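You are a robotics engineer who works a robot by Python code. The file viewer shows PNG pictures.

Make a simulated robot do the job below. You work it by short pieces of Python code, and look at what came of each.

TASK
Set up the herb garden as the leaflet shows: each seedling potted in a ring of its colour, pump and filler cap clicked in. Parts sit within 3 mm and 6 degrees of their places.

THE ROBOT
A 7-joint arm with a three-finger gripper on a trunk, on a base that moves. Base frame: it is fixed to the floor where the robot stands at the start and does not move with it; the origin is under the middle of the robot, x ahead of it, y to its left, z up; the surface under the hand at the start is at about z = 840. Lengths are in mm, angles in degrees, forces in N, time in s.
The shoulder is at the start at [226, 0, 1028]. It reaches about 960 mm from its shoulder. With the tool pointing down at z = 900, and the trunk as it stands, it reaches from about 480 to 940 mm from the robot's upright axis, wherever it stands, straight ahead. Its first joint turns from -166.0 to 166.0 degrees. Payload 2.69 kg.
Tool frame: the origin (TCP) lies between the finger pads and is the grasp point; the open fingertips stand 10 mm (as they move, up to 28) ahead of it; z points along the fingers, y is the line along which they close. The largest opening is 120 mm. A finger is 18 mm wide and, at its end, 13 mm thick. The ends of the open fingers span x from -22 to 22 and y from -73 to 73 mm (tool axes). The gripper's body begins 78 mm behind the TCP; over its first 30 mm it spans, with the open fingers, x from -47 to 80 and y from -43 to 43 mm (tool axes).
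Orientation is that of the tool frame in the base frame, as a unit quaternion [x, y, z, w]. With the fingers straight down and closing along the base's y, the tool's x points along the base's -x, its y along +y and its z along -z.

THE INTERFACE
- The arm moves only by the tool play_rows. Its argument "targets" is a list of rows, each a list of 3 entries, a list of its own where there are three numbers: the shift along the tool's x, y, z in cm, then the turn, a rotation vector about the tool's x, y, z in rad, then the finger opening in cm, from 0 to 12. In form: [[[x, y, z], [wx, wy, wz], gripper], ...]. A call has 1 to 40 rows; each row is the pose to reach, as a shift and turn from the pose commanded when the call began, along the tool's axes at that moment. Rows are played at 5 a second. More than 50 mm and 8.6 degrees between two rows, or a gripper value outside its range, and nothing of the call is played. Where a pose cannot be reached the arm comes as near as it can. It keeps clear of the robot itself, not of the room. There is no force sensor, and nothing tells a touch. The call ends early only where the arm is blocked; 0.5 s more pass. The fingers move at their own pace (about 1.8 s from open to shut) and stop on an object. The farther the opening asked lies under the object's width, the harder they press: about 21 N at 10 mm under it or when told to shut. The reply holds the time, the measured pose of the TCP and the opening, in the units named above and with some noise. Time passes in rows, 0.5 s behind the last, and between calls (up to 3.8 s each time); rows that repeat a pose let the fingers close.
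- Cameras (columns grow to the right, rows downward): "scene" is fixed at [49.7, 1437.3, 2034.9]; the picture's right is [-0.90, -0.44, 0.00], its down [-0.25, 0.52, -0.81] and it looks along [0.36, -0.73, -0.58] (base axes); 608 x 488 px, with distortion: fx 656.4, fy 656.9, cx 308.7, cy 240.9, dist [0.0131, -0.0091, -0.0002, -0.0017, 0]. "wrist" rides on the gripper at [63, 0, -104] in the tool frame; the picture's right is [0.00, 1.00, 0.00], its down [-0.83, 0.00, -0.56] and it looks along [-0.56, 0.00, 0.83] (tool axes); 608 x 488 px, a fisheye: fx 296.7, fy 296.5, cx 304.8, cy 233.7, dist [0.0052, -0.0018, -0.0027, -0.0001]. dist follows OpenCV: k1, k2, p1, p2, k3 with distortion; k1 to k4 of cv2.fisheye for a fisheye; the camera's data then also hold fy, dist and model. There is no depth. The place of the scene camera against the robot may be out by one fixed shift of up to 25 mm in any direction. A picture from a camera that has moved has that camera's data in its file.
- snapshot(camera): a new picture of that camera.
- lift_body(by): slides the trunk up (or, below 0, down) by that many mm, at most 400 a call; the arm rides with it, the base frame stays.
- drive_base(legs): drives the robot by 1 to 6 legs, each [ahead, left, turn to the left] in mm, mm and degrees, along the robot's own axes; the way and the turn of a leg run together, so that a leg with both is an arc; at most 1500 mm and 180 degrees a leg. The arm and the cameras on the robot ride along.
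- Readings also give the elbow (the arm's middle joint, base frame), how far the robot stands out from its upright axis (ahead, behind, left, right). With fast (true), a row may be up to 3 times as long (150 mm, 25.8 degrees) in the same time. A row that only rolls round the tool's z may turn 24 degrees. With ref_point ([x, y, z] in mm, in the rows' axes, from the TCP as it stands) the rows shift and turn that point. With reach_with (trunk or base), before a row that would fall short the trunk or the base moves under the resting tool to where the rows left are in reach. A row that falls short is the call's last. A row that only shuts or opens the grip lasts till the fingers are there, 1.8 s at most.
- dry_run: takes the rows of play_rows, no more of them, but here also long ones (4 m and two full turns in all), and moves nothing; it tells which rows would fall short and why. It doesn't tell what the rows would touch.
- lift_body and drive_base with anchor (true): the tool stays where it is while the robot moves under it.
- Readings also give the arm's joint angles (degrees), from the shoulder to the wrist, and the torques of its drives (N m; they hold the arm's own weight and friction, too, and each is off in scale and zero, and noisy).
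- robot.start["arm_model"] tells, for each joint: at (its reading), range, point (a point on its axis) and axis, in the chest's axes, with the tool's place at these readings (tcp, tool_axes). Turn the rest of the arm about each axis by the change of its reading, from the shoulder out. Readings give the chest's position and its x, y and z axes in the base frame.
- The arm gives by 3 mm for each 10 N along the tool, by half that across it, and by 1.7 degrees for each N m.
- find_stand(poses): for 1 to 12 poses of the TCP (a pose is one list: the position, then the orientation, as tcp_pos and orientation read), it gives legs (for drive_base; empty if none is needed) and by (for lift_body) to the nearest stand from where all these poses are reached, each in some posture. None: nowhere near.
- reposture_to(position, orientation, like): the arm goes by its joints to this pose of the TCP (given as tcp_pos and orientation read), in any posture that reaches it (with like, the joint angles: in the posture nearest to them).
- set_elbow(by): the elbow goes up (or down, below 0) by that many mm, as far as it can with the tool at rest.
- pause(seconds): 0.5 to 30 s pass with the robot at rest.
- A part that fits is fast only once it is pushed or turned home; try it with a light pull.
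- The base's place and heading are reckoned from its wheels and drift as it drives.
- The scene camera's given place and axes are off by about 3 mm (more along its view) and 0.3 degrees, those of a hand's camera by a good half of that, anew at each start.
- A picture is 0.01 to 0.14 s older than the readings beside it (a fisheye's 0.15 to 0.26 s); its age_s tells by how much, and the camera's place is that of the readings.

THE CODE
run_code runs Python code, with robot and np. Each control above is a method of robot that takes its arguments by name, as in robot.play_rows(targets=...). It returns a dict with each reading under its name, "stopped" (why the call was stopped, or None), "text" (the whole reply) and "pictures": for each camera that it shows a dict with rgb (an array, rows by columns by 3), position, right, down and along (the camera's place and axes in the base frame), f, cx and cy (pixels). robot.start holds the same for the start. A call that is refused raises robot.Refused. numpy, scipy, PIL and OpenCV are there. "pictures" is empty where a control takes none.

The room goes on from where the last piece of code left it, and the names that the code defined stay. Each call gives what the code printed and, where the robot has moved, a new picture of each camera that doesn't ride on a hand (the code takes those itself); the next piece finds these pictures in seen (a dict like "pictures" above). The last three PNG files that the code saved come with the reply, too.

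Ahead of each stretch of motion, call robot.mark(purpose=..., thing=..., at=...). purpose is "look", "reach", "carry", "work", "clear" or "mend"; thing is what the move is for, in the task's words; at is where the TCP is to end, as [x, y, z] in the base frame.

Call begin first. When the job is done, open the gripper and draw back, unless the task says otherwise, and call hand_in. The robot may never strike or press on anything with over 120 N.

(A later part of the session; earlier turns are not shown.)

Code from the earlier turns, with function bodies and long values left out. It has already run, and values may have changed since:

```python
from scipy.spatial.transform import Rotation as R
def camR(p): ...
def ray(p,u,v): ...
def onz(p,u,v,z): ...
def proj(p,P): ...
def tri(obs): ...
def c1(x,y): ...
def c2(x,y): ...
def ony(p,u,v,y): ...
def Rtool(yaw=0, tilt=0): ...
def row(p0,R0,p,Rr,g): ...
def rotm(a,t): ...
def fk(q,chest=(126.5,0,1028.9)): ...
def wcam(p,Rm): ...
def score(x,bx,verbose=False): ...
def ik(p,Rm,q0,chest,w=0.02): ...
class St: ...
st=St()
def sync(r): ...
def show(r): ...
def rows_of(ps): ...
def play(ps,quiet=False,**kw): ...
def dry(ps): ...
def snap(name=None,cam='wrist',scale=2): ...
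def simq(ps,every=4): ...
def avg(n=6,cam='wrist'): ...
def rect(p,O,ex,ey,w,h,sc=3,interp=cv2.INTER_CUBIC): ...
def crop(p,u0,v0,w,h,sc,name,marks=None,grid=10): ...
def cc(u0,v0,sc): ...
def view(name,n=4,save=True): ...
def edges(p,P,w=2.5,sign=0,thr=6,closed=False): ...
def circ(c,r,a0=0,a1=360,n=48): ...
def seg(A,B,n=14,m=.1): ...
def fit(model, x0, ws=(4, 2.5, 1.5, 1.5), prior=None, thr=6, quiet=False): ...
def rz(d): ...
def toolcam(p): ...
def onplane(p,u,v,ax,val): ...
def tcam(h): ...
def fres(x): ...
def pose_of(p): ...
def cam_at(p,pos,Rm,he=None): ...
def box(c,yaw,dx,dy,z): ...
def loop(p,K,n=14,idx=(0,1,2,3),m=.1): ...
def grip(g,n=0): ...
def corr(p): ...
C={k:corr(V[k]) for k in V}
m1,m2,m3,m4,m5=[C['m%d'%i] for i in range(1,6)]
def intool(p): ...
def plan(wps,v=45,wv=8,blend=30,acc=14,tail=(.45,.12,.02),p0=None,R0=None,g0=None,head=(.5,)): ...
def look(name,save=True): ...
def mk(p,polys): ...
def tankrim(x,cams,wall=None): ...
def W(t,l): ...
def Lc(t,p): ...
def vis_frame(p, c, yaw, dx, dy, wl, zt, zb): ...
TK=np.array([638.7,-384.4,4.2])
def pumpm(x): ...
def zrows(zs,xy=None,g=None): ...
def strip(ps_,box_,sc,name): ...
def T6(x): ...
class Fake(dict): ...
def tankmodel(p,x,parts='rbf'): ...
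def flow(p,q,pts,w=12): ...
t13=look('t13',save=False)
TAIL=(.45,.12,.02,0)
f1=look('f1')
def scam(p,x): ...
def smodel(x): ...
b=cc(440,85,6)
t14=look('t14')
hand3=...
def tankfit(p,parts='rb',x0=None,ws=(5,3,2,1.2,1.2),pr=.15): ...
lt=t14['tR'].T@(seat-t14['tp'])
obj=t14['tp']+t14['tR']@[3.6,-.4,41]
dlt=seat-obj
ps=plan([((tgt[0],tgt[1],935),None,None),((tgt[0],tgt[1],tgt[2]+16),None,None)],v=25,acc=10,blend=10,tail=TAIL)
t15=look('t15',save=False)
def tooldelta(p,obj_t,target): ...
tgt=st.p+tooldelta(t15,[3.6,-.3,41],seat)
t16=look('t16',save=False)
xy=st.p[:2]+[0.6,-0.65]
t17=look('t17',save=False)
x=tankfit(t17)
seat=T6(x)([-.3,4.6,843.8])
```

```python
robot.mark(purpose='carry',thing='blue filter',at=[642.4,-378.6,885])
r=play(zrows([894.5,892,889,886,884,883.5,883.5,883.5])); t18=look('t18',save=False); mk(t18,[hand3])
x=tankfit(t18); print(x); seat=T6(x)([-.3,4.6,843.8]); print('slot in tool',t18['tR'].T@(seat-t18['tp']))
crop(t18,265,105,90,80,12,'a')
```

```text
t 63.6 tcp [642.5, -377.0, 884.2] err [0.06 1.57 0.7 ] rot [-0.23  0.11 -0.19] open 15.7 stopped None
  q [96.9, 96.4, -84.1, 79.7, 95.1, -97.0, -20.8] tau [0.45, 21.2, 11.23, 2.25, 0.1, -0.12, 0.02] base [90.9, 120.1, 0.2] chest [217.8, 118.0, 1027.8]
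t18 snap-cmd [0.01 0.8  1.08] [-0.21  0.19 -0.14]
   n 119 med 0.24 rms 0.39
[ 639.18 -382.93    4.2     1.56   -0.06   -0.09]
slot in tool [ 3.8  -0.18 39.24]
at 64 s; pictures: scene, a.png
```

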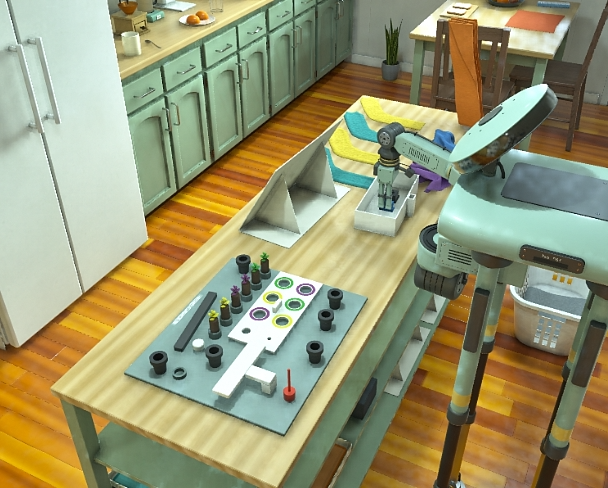

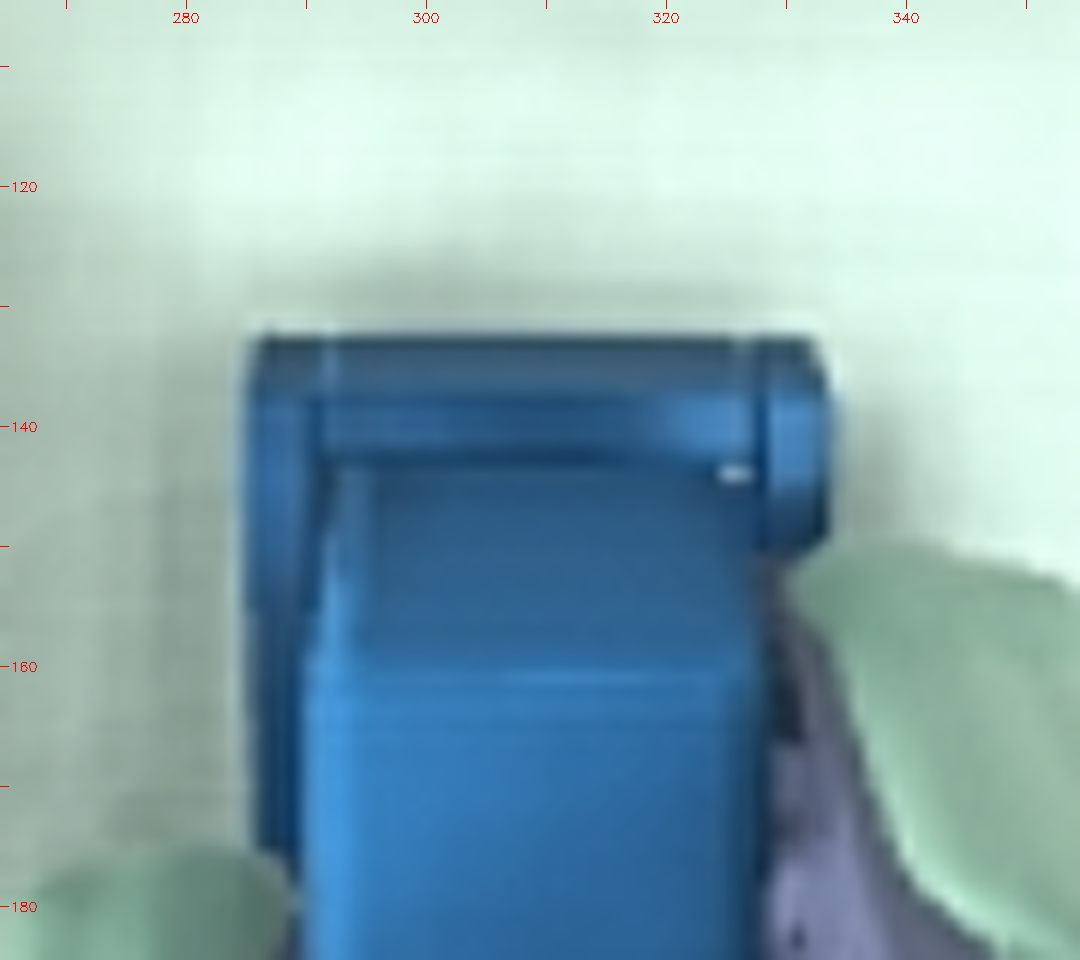

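```python
robot.mark(purpose='clear',thing='blue filter',at=[642,-378,960])
r=play(zrows([882.8],g=30)+zrows([883.5],g=30),quiet=True)
robot.mark(purpose='reach',thing='red float',at=[549,505,891])
ps=plan([((642.4,-378.6,965),None,34),((640,-290,1005),None,44),((625,150,1010),None,44),((553,450,1005),None,44),((549.5,503.5,982),None,44)],tail=TAIL); print(len(ps),dry(ps))
r=play(ps); g1=look('g1')
```

```text
29 every row is in reach
t 70.6 tcp [551.4, 504.9, 981.4] err [ 1.9  1.4 -0.6] rot [-0.11 -0.12 -0.07] open 44.3 stopped None
  q [-1.6, 110.8, -76.7, 106.3, 113.7, -96.2, 107.5] tau [0.4, 15.0, 10.63, -0.15, 0.0, 0.1, -0.01] base [90.9, 120.1, 0.2] chest [218.4, 119.2, 1027.4]
g1 snap-cmd [ 1.31  0.47 -0.54] [-0.13 -0.07 -0.14]
at 71 s; pictures: scene, v.png
```

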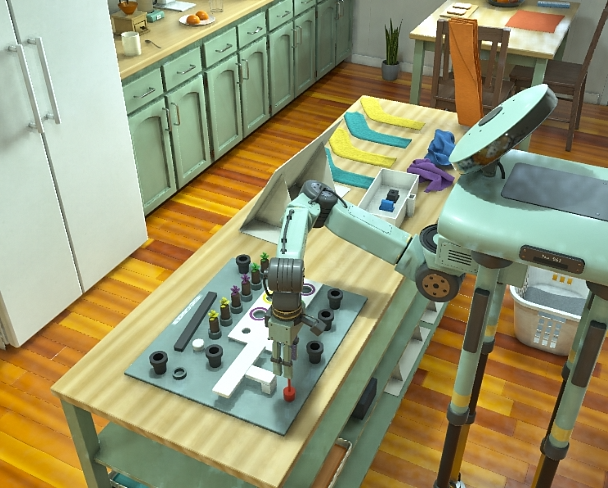

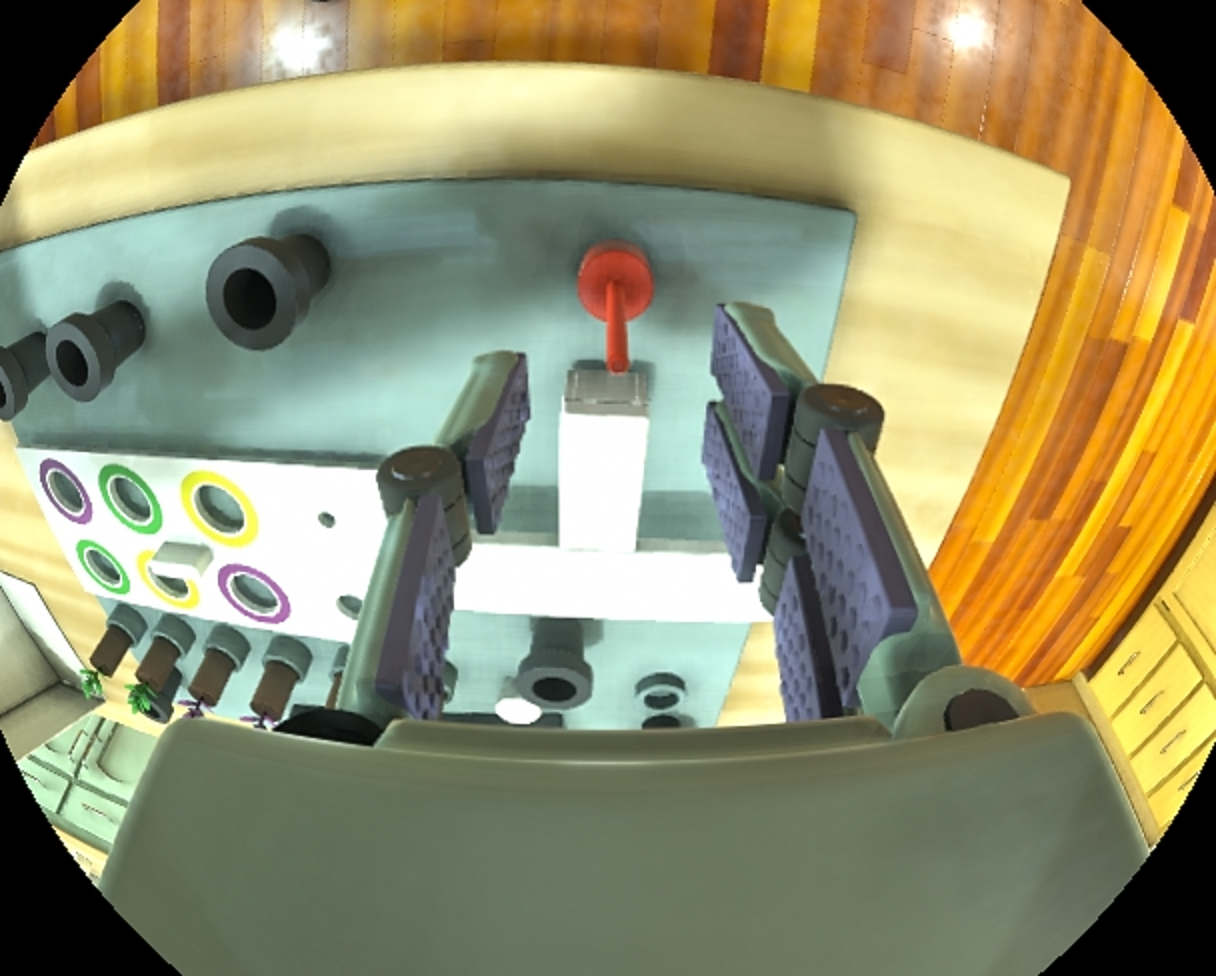

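```python
def sil(p,c,r_,z0,z1,n=8):
    # the two outline lines of an upright cylinder
    v=np.array(p['position'])[:2]-np.array(c[:2]); dd=np.linalg.norm(v); a0=np.arctan2(v[1],v[0]); da=np.arccos(r_/dd)
    return [(p,seg([c[0]+r_*np.cos(t),c[1]+r_*np.sin(t),z0],[c[0]+r_*np.cos(t),c[1]+r_*np.sin(t),z1],n,.05)) for t in (a0-da,a0+da)]
def near(p,c): v=np.array(p['position'])[:2]-np.array(c[:2]); return np.degrees(np.arctan2(v[1],v[0]))
def floatm(x,cams):
    o=[]
    for p in cams:
        a0=near(p,x); o+=[(p,circ([x[0],x[1],x[2]],x[4],a0+60,a0+150,14)),(p,circ([x[0],x[1],x[2]],x[4],a0-150,a0-60,14)),(p,circ([x[0],x[1],x[3]],x[4],a0-65,a0+65,16))]
        o+=sil(p,x,x[5],x[2]+40,x[2]+65)
    return o
xfl=fit(lambda x:floatm(x,[f1,g1]),[549.2,505.1,871.4,848.5,14,3],ws=(3,2,1.5,1.2)); print(xfl)
crop(g1,260,105,100,100,11,'a',[i[1] for i in floatm(xfl,[g1])])
print('stem top',tri([(f1,*b(862,382)),(g1,308.3,180.7)]))
```

```text
n 118 med 0.14 rms 0.31
[549.03 503.43 873.8  852.61  14.07   2.9 ]
stem top (array([549.18, 503.53, 942.91]), [array([ 0. , -0.1]), array([0. , 0.2])])
at 71 s; pictures: a.png
```

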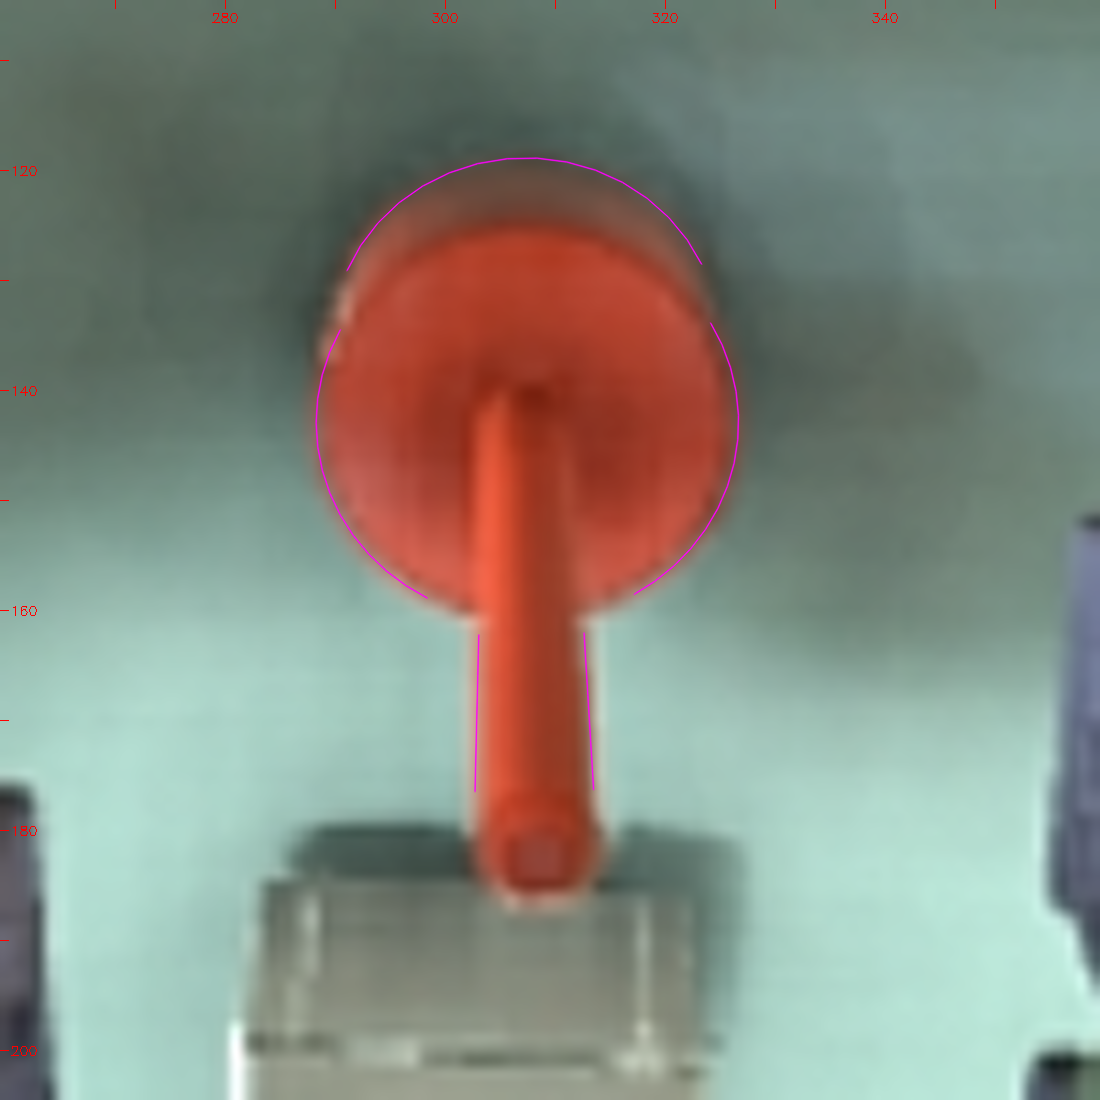

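```python
tgt=st.p+tooldelta(g1,[0,.3,21],[xfl[0],xfl[1],873.5]); print(tgt)
ps=plan([((tgt[0],tgt[1],950),None,44),(tgt,None,38)],v=30,acc=10,blend=10,tail=(.4,.1)); r=play(ps,quiet=True)
r=grip(14,1); g2=look('g2',save=False)
tt=intool(g2)
def heldfloat(x):
    c=[x[0],x[1]]; o=[(tt,circ([*c,x[2]],14.05,-65,65,16)),(tt,circ([*c,x[2]],14.05,110,150,8)),(tt,circ([*c,x[2]],14.05,210,250,8)),(tt,circ([*c,x[2]+x[3]],14.05,-60,60,16))]
    return o+sil(tt,c,2.95,x[2]-10,x[2]-60)
xh=fit(heldfloat,[0,.3,21,21.5],ws=(4,3,2,1.5,1.2)); print(xh)
crop(tt,235,130,150,200,6,'a',[i[1] for i in heldfloat(xh)])
```

```text
[547.72 502.71 895.04]
t 73.4 tcp [547.1, 504.1, 894.1] err [-0.62  1.39 -0.94] rot [-0.22 -0.12 -0.07] open 27.7 stopped None
  q [-1.6, 105.2, -84.8, 112.3, 105.9, -89.1, 110.2] tau [0.5, 15.65, 10.97, 0.64, 0.04, 0.02, 0.01] base [90.9, 120.1, 0.2] chest [218.4, 119.2, 1027.6]
g2 snap-cmd [-1.18  0.13 -1.26] [-0.18 -0.09 -0.09]
   n 58 med 0.17 rms 0.33
[-2.15 -0.04 21.04 21.06]
at 73 s; pictures: scene, a.png
```

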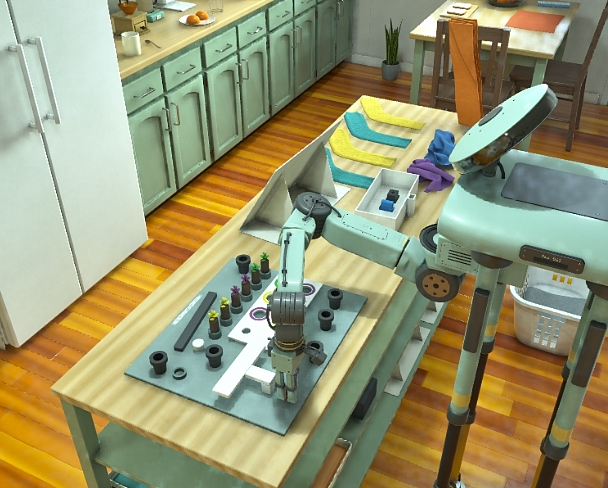

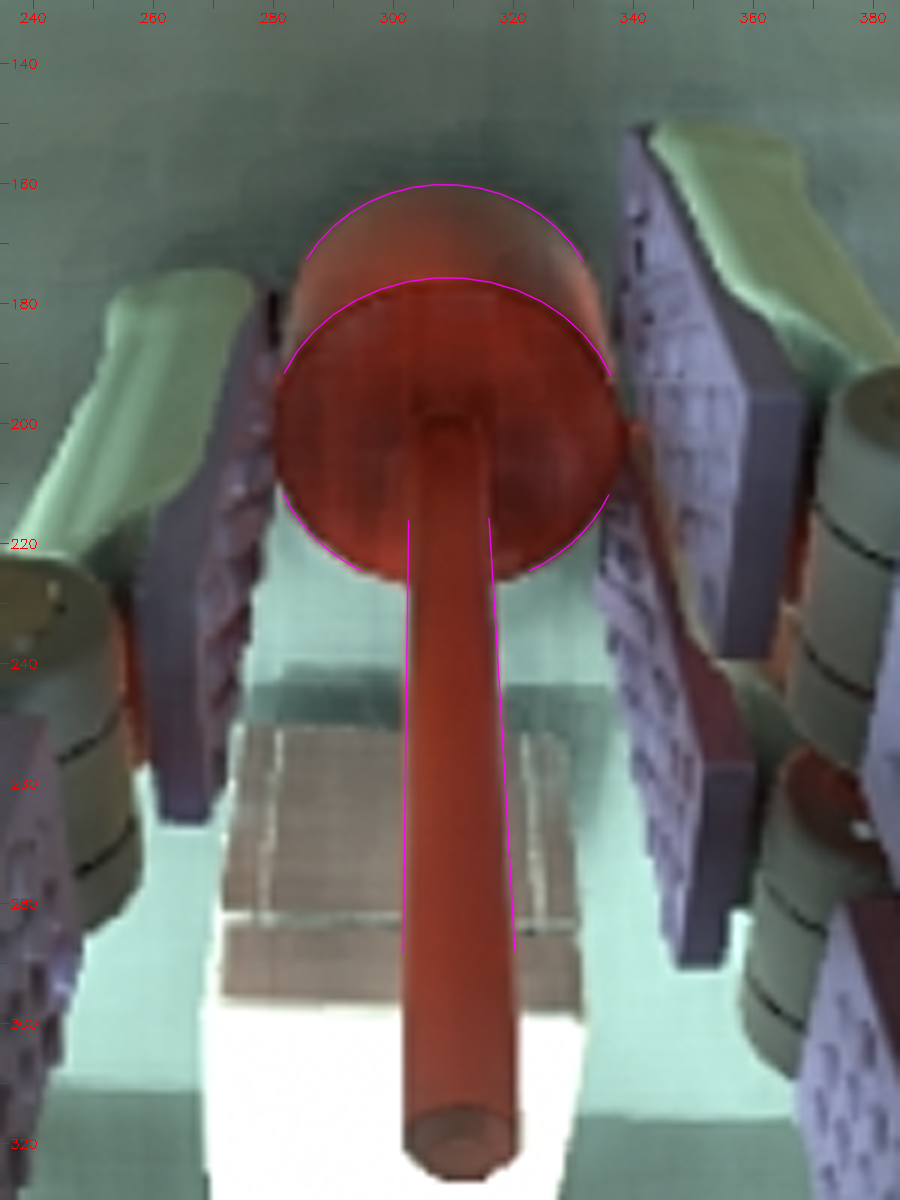

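```python
robot.mark(purpose='carry',thing='red float',at=[594,-275,888])
ps=plan([((548,502,975),None,None),((620,150,1005),None,None),((600,-200,995),None,None),((594.5,-276,958),None,None)],tail=TAIL); print(len(ps),dry(ps))
r=play(ps); t19=look('t19')
```

```text
27 every row is in reach
t 78.9 tcp [594.1, -275.1, 957.5] err [-0.4  0.9 -0.5] rot [-0.11 -0.12  0.04] open 27.7 stopped None
  q [108.4, 105.2, -77.4, 102.2, 107.6, -98.5, -7.5] tau [0.39, 16.47, 11.06, 0.82, 0.05, -0.03, 0.05] base [90.9, 120.1, 0.2] chest [218.8, 118.3, 1026.1]
t19 snap-cmd [0.08 1.13 0.14] [-0.18 -0.05 -0.1 ]
at 79 s; pictures: scene, v.png
```

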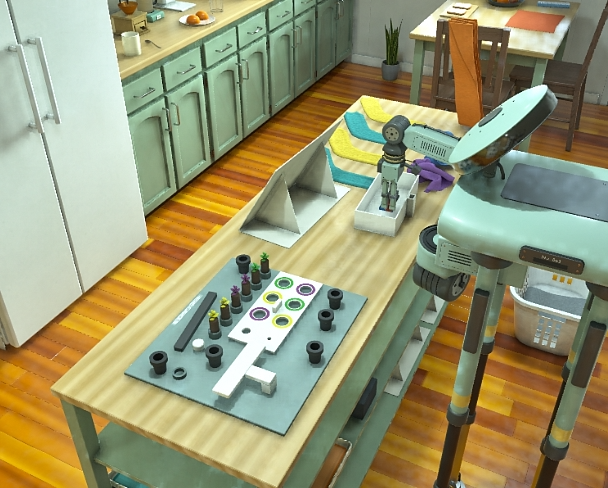

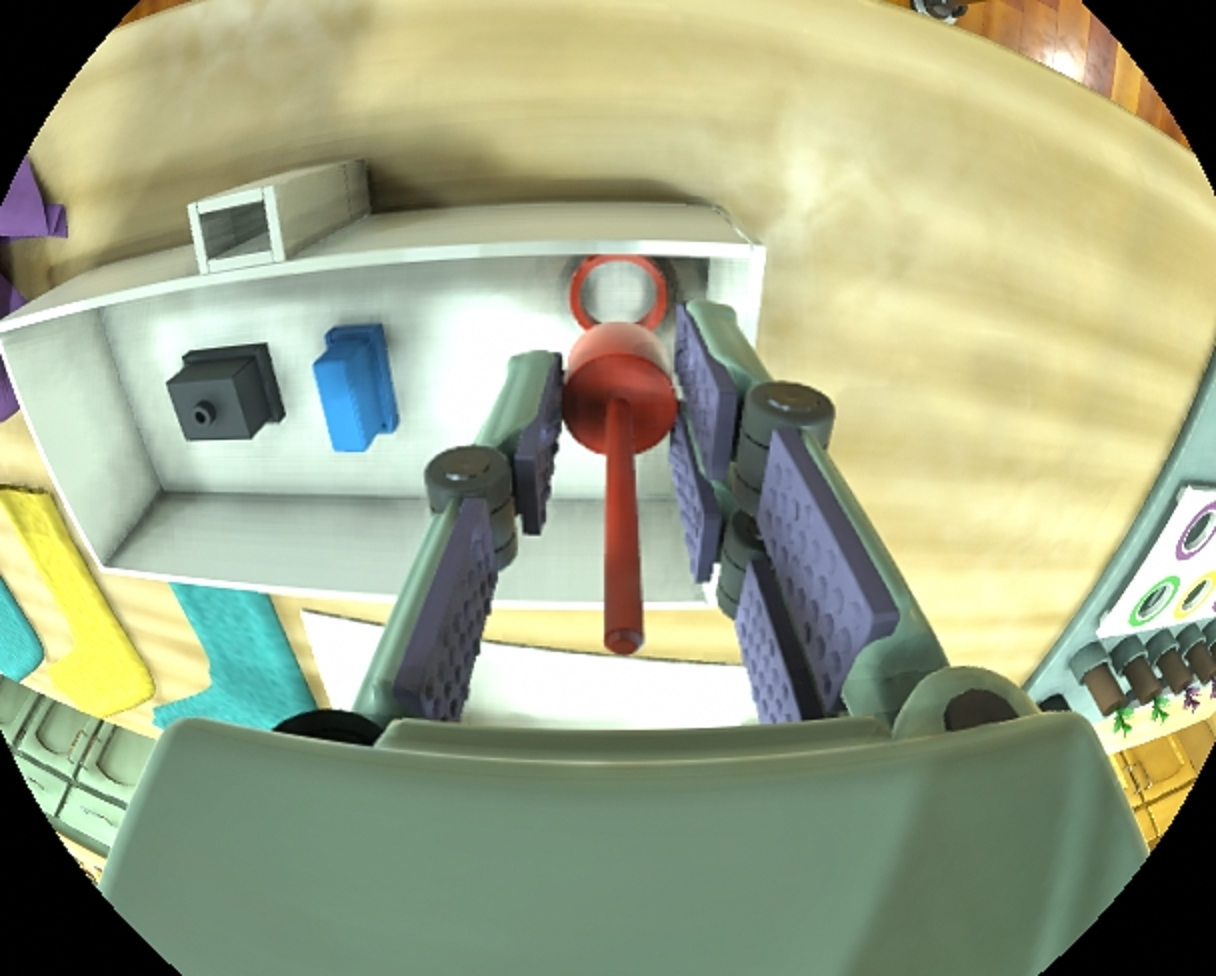

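```python
hand4=[(0,356),(170,350),(211,250),(211,225),(238,220),(254,172),(280,172),(288,158),(330,158),(336,147),(370,149),(380,188),(420,195),(420,222),(480,330),(608,356),(608,488),(0,488)]
mk(t19,[hand4]); mk(t13,[[(0,356),(160,350),(168,225),(200,218),(220,172),(256,172),(256,330),(360,330),(362,148),(402,149),(425,188),(462,195),(490,330),(608,356),(608,488),(0,488)]])
def tankcam(p,x):
    # the camera in the tank's own frame
    Rm=rz(x[2])@R.from_rotvec(np.radians([x[4],x[5],0])).as_matrix(); d=dict(p)
    d['position']=Rm.T@(np.array(p['position'])-[x[0],x[1],844+x[3]])+[0,0,844]; d['right'],d['down'],d['along']=camR(p)@Rm; return d
TCm={}
for k,parts in (('t1','rbf'),('t2','rbf'),('t13','rb'),('t14','rb'),('t15','rb'),('t10','rb'),('t19','r')):
    x=tankfit(C[k],parts); TCm[k]=tankcam(C[k],x); print(k,x)
def ringm(x,cams):
    o=[]
    for p in cams:
        a0=near(p,x); 
        if p is not TCm['t19']: o+=[(p,circ([x[0],x[1],x[3]],x[4],a0-60,a0+60,12))]
        o+=[(p,circ(x[:3],x[4],a0+100,a0+260,18)),(p,circ(x[:3],x[5],a0-75,a0+75,16)),(p,circ([x[0],x[1],x[3]],x[5],a0+125,a0+235,12))]
    return o
xg=fit(lambda x:ringm(x,list(TCm.values())),[-34.3,112.3,852,844,18,15],ws=(2.5,2,1.5,1.2)); print(xg)
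for k in TCm: print(k,fit(lambda x:ringm([*x,*xg[2:]],[TCm[k]]),xg[:2],ws=(2,1.5),quiet=True))
crop(TCm['t19'],265,110,130,90,9,'a',[i[1] for i in ringm(xg,[TCm['t19']])])
```

```text
n 315 med 0.25 rms 0.41
t1 [ 638.85 -384.02    4.32    1.08    0.17    0.13]
   n 274 med 0.16 rms 0.27
t2 [ 638.6  -384.39    4.22   -0.02   -0.05   -0.04]
   n 192 med 0.15 rms 0.3
t13 [ 637.89 -384.28    4.21   -0.23    0.06   -0.1 ]
   n 191 med 0.26 rms 0.4
t14 [ 638.07 -382.98    4.25    0.28   -0.11    0.  ]
   n 172 med 0.22 rms 0.38
t15 [ 638.31 -381.86    4.27    0.75   -0.     -0.05]
   n 173 med 0.19 rms 0.31
t10 [ 637.55 -383.13    4.27    1.41   -0.06   -0.09]
   n 128 med 0.26 rms 0.35
t19 [ 638.74 -383.49    4.19    0.31   -0.26    0.14]
   n 369 med 0.15 rms 0.25
[-34.36 111.76 852.26 842.37  17.75  14.49]
t1 [-34.26 111.76]
t2 [-34.4  111.68]
t13 [-34.37 111.79]
t14 [-34.47 111.65]
t15 [-34.34 111.64]
t10 [-34.37 112.08]
t19 [-34.24 112.01]
at 79 s; pictures: a.png
```

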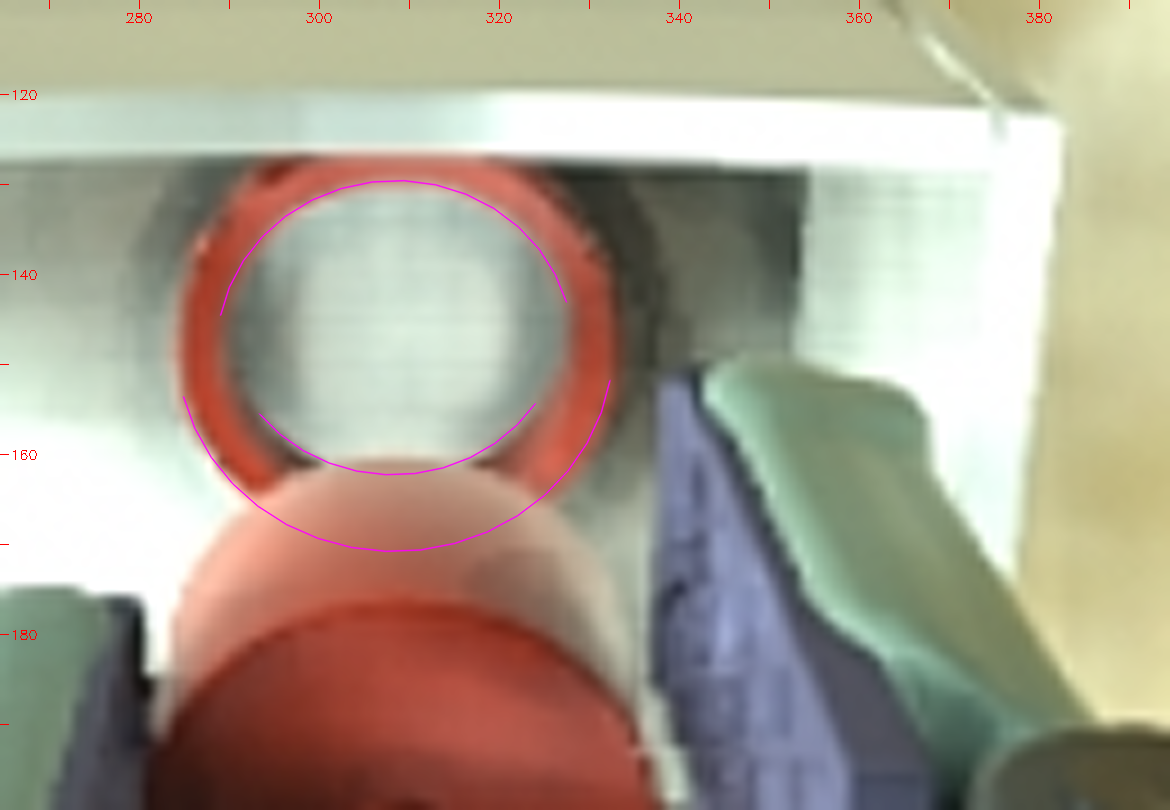

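```python
RING_L=np.array([-34.35,111.8,852.3]); FL=np.array([-2.15,-0.04,42.1])
x=tankfit(t19,'r'); tgt=st.p+tooldelta(t19,FL,T6(x)(RING_L)); print(tgt)
ps=plan([((tgt[0],tgt[1],940),None,None),((tgt[0],tgt[1],tgt[2]+4),None,None)],v=25,acc=10,blend=10,tail=TAIL); r=play(ps); t20=look('t20',save=False); mk(t20,[hand4])
x=tankfit(t20,'r'); print(x); seat=T6(x)(RING_L); print('ring in tool',t20['tR'].T@(seat-t20['tp']))
tt=intool(t20); tt.pop('mask'); print('float',fit(heldfloat,xh,ws=(2,1.5,1.2)))
crop(t20,0,60,608,310,2,'a',[i[1] for i in tankmodel(t20,x,'r')]+[T6(x)(circ(RING_L,14.6)),T6(x)(circ(RING_L,17.75))])
```

```text
n 128 med 0.26 rms 0.35
[ 594.07 -275.57  894.14]
t 80.8 tcp [591.9, -273.6, 899.2] err [-2.17  1.97  1.06] rot [-0.22 -0.12 -0.07] open 27.7 stopped None
  q [109.2, 101.0, -82.3, 106.0, 102.6, -94.1, -6.2] tau [0.43, 16.82, 11.33, 1.16, 0.14, -0.02, 0.01] base [90.9, 120.1, 0.2] chest [218.8, 118.4, 1026.0]
t20 snap-cmd [-1.81  1.07  0.95] [-0.15 -0.1  -0.08]
   n 64 med 0.22 rms 0.33
[ 637.98 -383.08    4.25    0.65   -0.13    0.07]
ring in tool [-3.14  0.28 46.35]
   n 55 med 0.21 rms 0.43
float [-2.22 -0.   21.11 23.77]
at 81 s; pictures: scene, a.png
```

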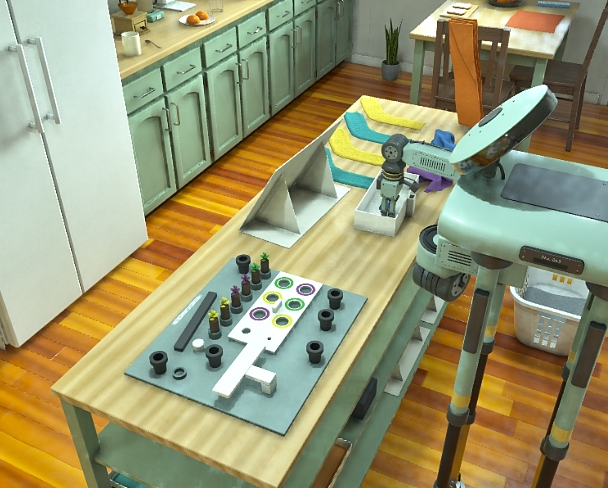

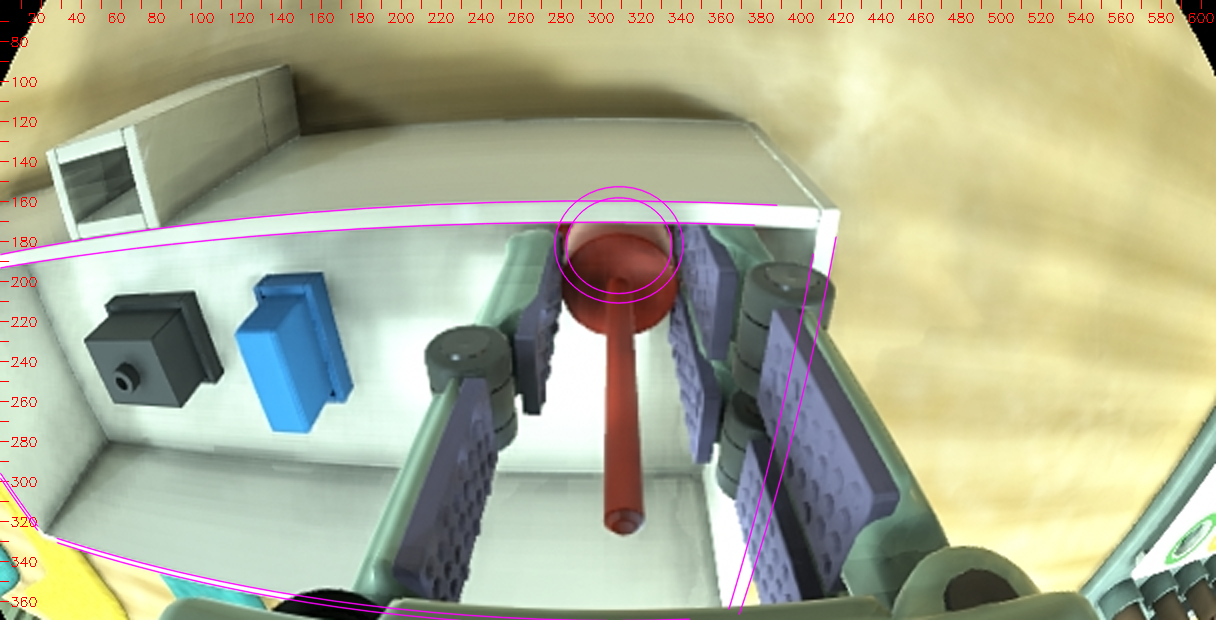

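```python
tgt=st.p+tooldelta(t20,[-2.2,0,42.1],seat); tgt[0]-=.1; print(tgt)
r=play(zrows(tgt[2]+np.array([3,1,-1,-2.8,-3,-3]),tgt[:2])); t21=look('t21',save=False); mk(t21,[hand4])
x=tankfit(t21,'r'); print(x); seat=T6(x)(RING_L); print('ring in tool',t21['tR'].T@(seat-t21['tp']))
tt=intool(t21); tt.pop('mask'); print('float',fit(heldfloat,xh,ws=(2,1.5,1.2)))
strip([t20,t21],(265,150,90,190),6,'a')
```

```text
[ 594.89 -275.23  893.9 ]
t 82.3 tcp [593.1, -273.4, 891.1] err [-1.79  1.83  0.2 ] rot [ 0.01 -0.23  0.04] open 27.7 stopped None
  q [109.1, 100.3, -82.9, 106.2, 101.8, -93.6, -6.1] tau [0.0, 16.72, 11.36, 0.96, 0.0, -0.06, 0.07] base [90.9, 120.1, 0.2] chest [218.8, 118.4, 1026.0]
t21 snap-cmd [-0.94  0.99  1.09] [-0.23 -0.09 -0.07]
   n 50 med 0.16 rms 0.33
[ 638.9  -383.8     4.34    1.88   -0.07   -0.04]
ring in tool [-2.13 -0.67 37.96]
   n 46 med 0.22 rms 0.43
float [-2.25  0.01 21.12 20.69]
at 82 s; pictures: scene, a.png
```

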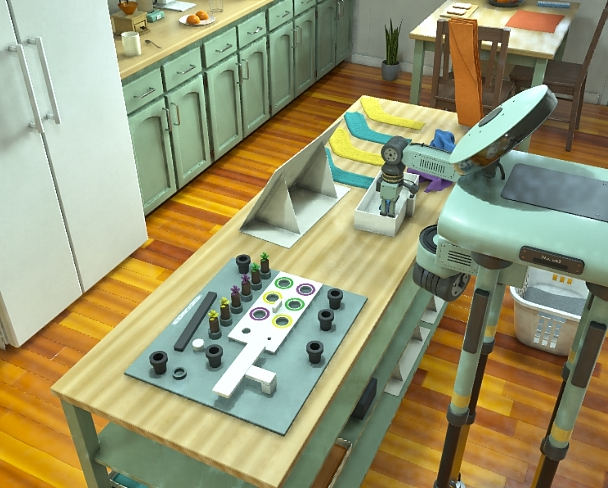

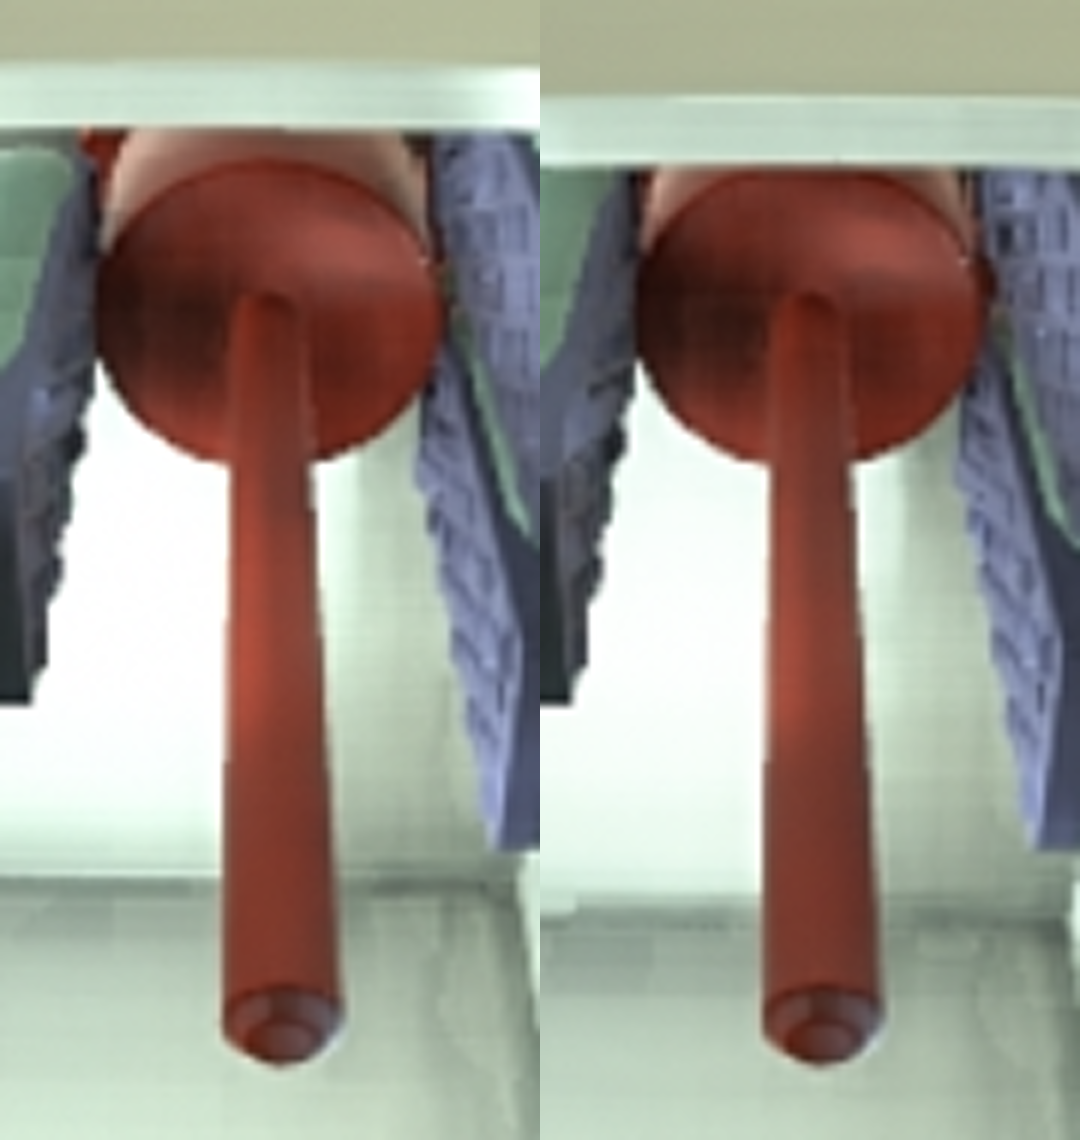

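```python
r=play(zrows([st.p[2]-1.8]),quiet=True)
robot.mark(purpose='clear',thing='red float',at=[595,-275,985])
r=grip(32,1)
ps=plan([((st.p[0],st.p[1],930),None,32),((st.p[0],st.p[1],985),None,50)],v=30,acc=10,blend=10,tail=TAIL); r=play(ps); t22=look('t22')
```

```text
t 83.6 tcp [595.1, -275.6, 888.2] err [ 0.21 -0.37 -0.9 ] rot [ 0.   -0.11  0.04] open 31.7 stopped None
  q [109.1, 100.2, -83.1, 106.2, 101.6, -93.6, -6.1] tau [0.36, 16.59, 11.24, 1.39, 0.2, -0.07, -0.01] base [90.9, 120.1, 0.2] chest [218.8, 118.3, 1026.0]
t 86.0 tcp [593.9, -273.4, 985.2] err [-0.99  1.83  0.2 ] rot [-0.11 -0.23  0.04] open 49.5 stopped None
  q [108.0, 106.7, -75.2, 100.4, 109.3, -100.6, -7.8] tau [0.61, 16.64, 10.86, 0.53, 0.08, 0.01, 0.0] base [90.9, 120.1, 0.2] chest [219.0, 118.4, 1028.9]
t22 snap-cmd [-1.27  0.32 -0.7 ] [-0.05 -0.19 -0.07]
at 86 s; pictures: scene, v.png
```

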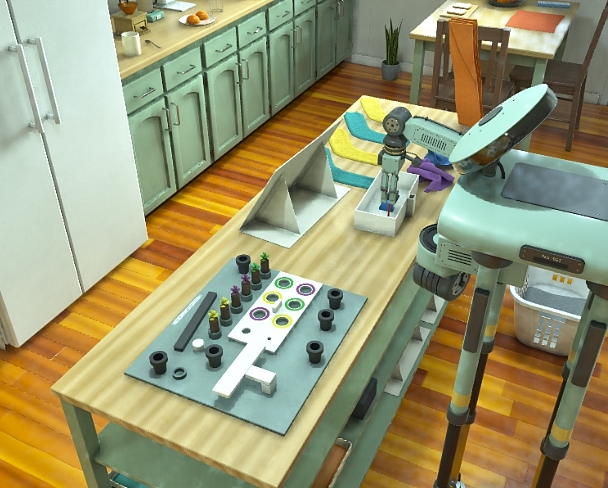

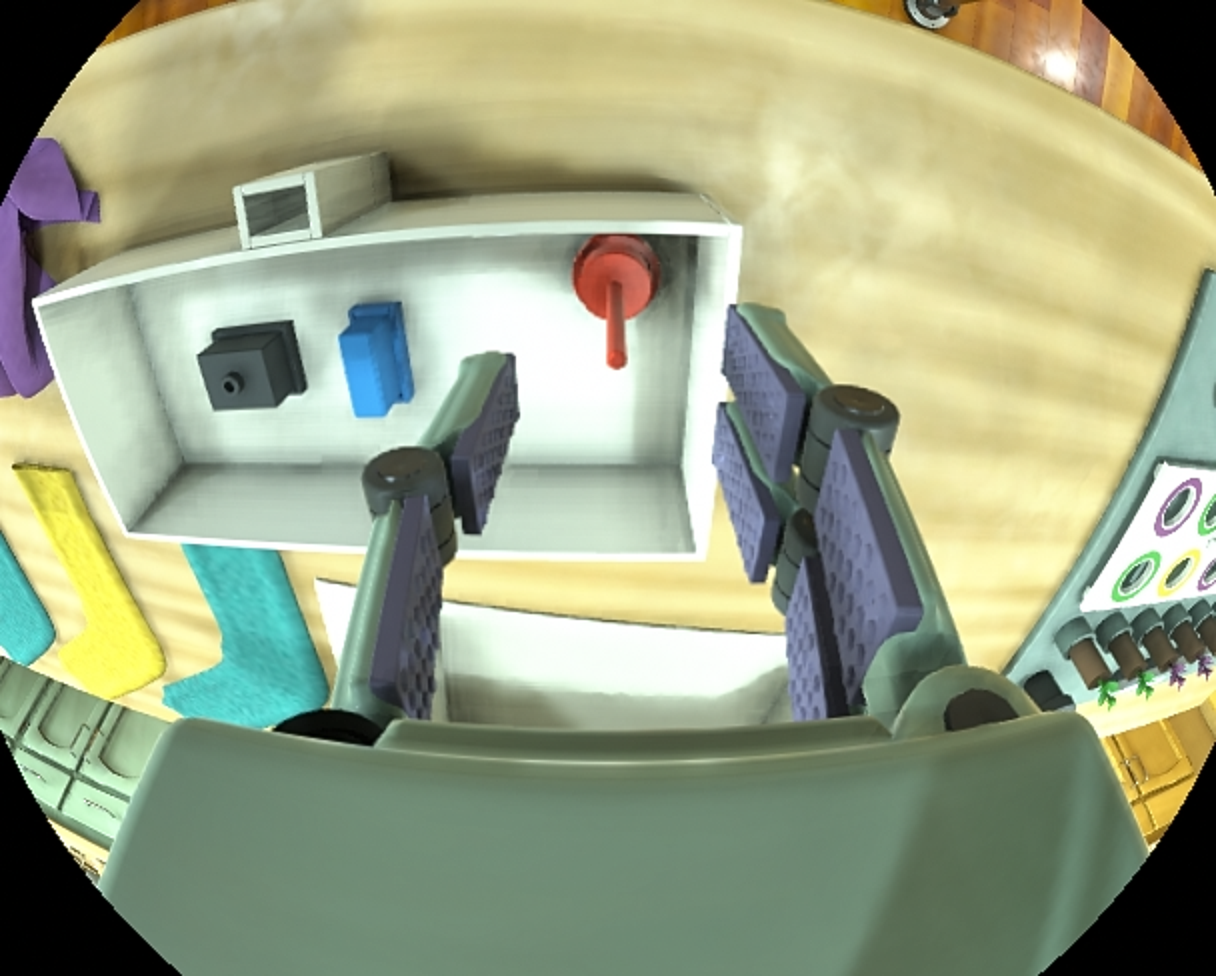

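```python
mk(t22,[[(0,356),(165,350),(180,225),(210,220),(228,172),(262,172),(262,275),(355,300),(355,148),(395,149),(415,188),(452,195),(490,330),(608,356),(608,488),(0,488)]])
x=tankfit(t22,'r'); print(x); tc22=tankcam(t22,x)
print('float top',fit(lambda y:[(tc22,circ(y[:3],14.05,-150,-30,16)),(tc22,circ(y[:3],14.05,30,150,16))]+sil(tc22,y,2.95,y[2]+40,y[2]+65),[-34.3,111.8,864.5],ws=(2,1.5,1.2)))
print('stem top',onz(tc22,308.3,179,934.5))
crop(g1,0,215,200,120,7,'a'); crop(m1,200,50,90,80,13,'b'); crop(f1,225,235,90,60,13,'c')
```

```text
n 144 med 0.21 rms 0.32
[ 637.55 -384.01    4.24   -0.33    0.04    0.01]
   n 43 med 0.29 rms 0.43
float top [-33.07 111.53 863.56]
stem top [-33.41 111.97 934.5 ]
at 86 s; pictures: a.png, b.png, c.png
```

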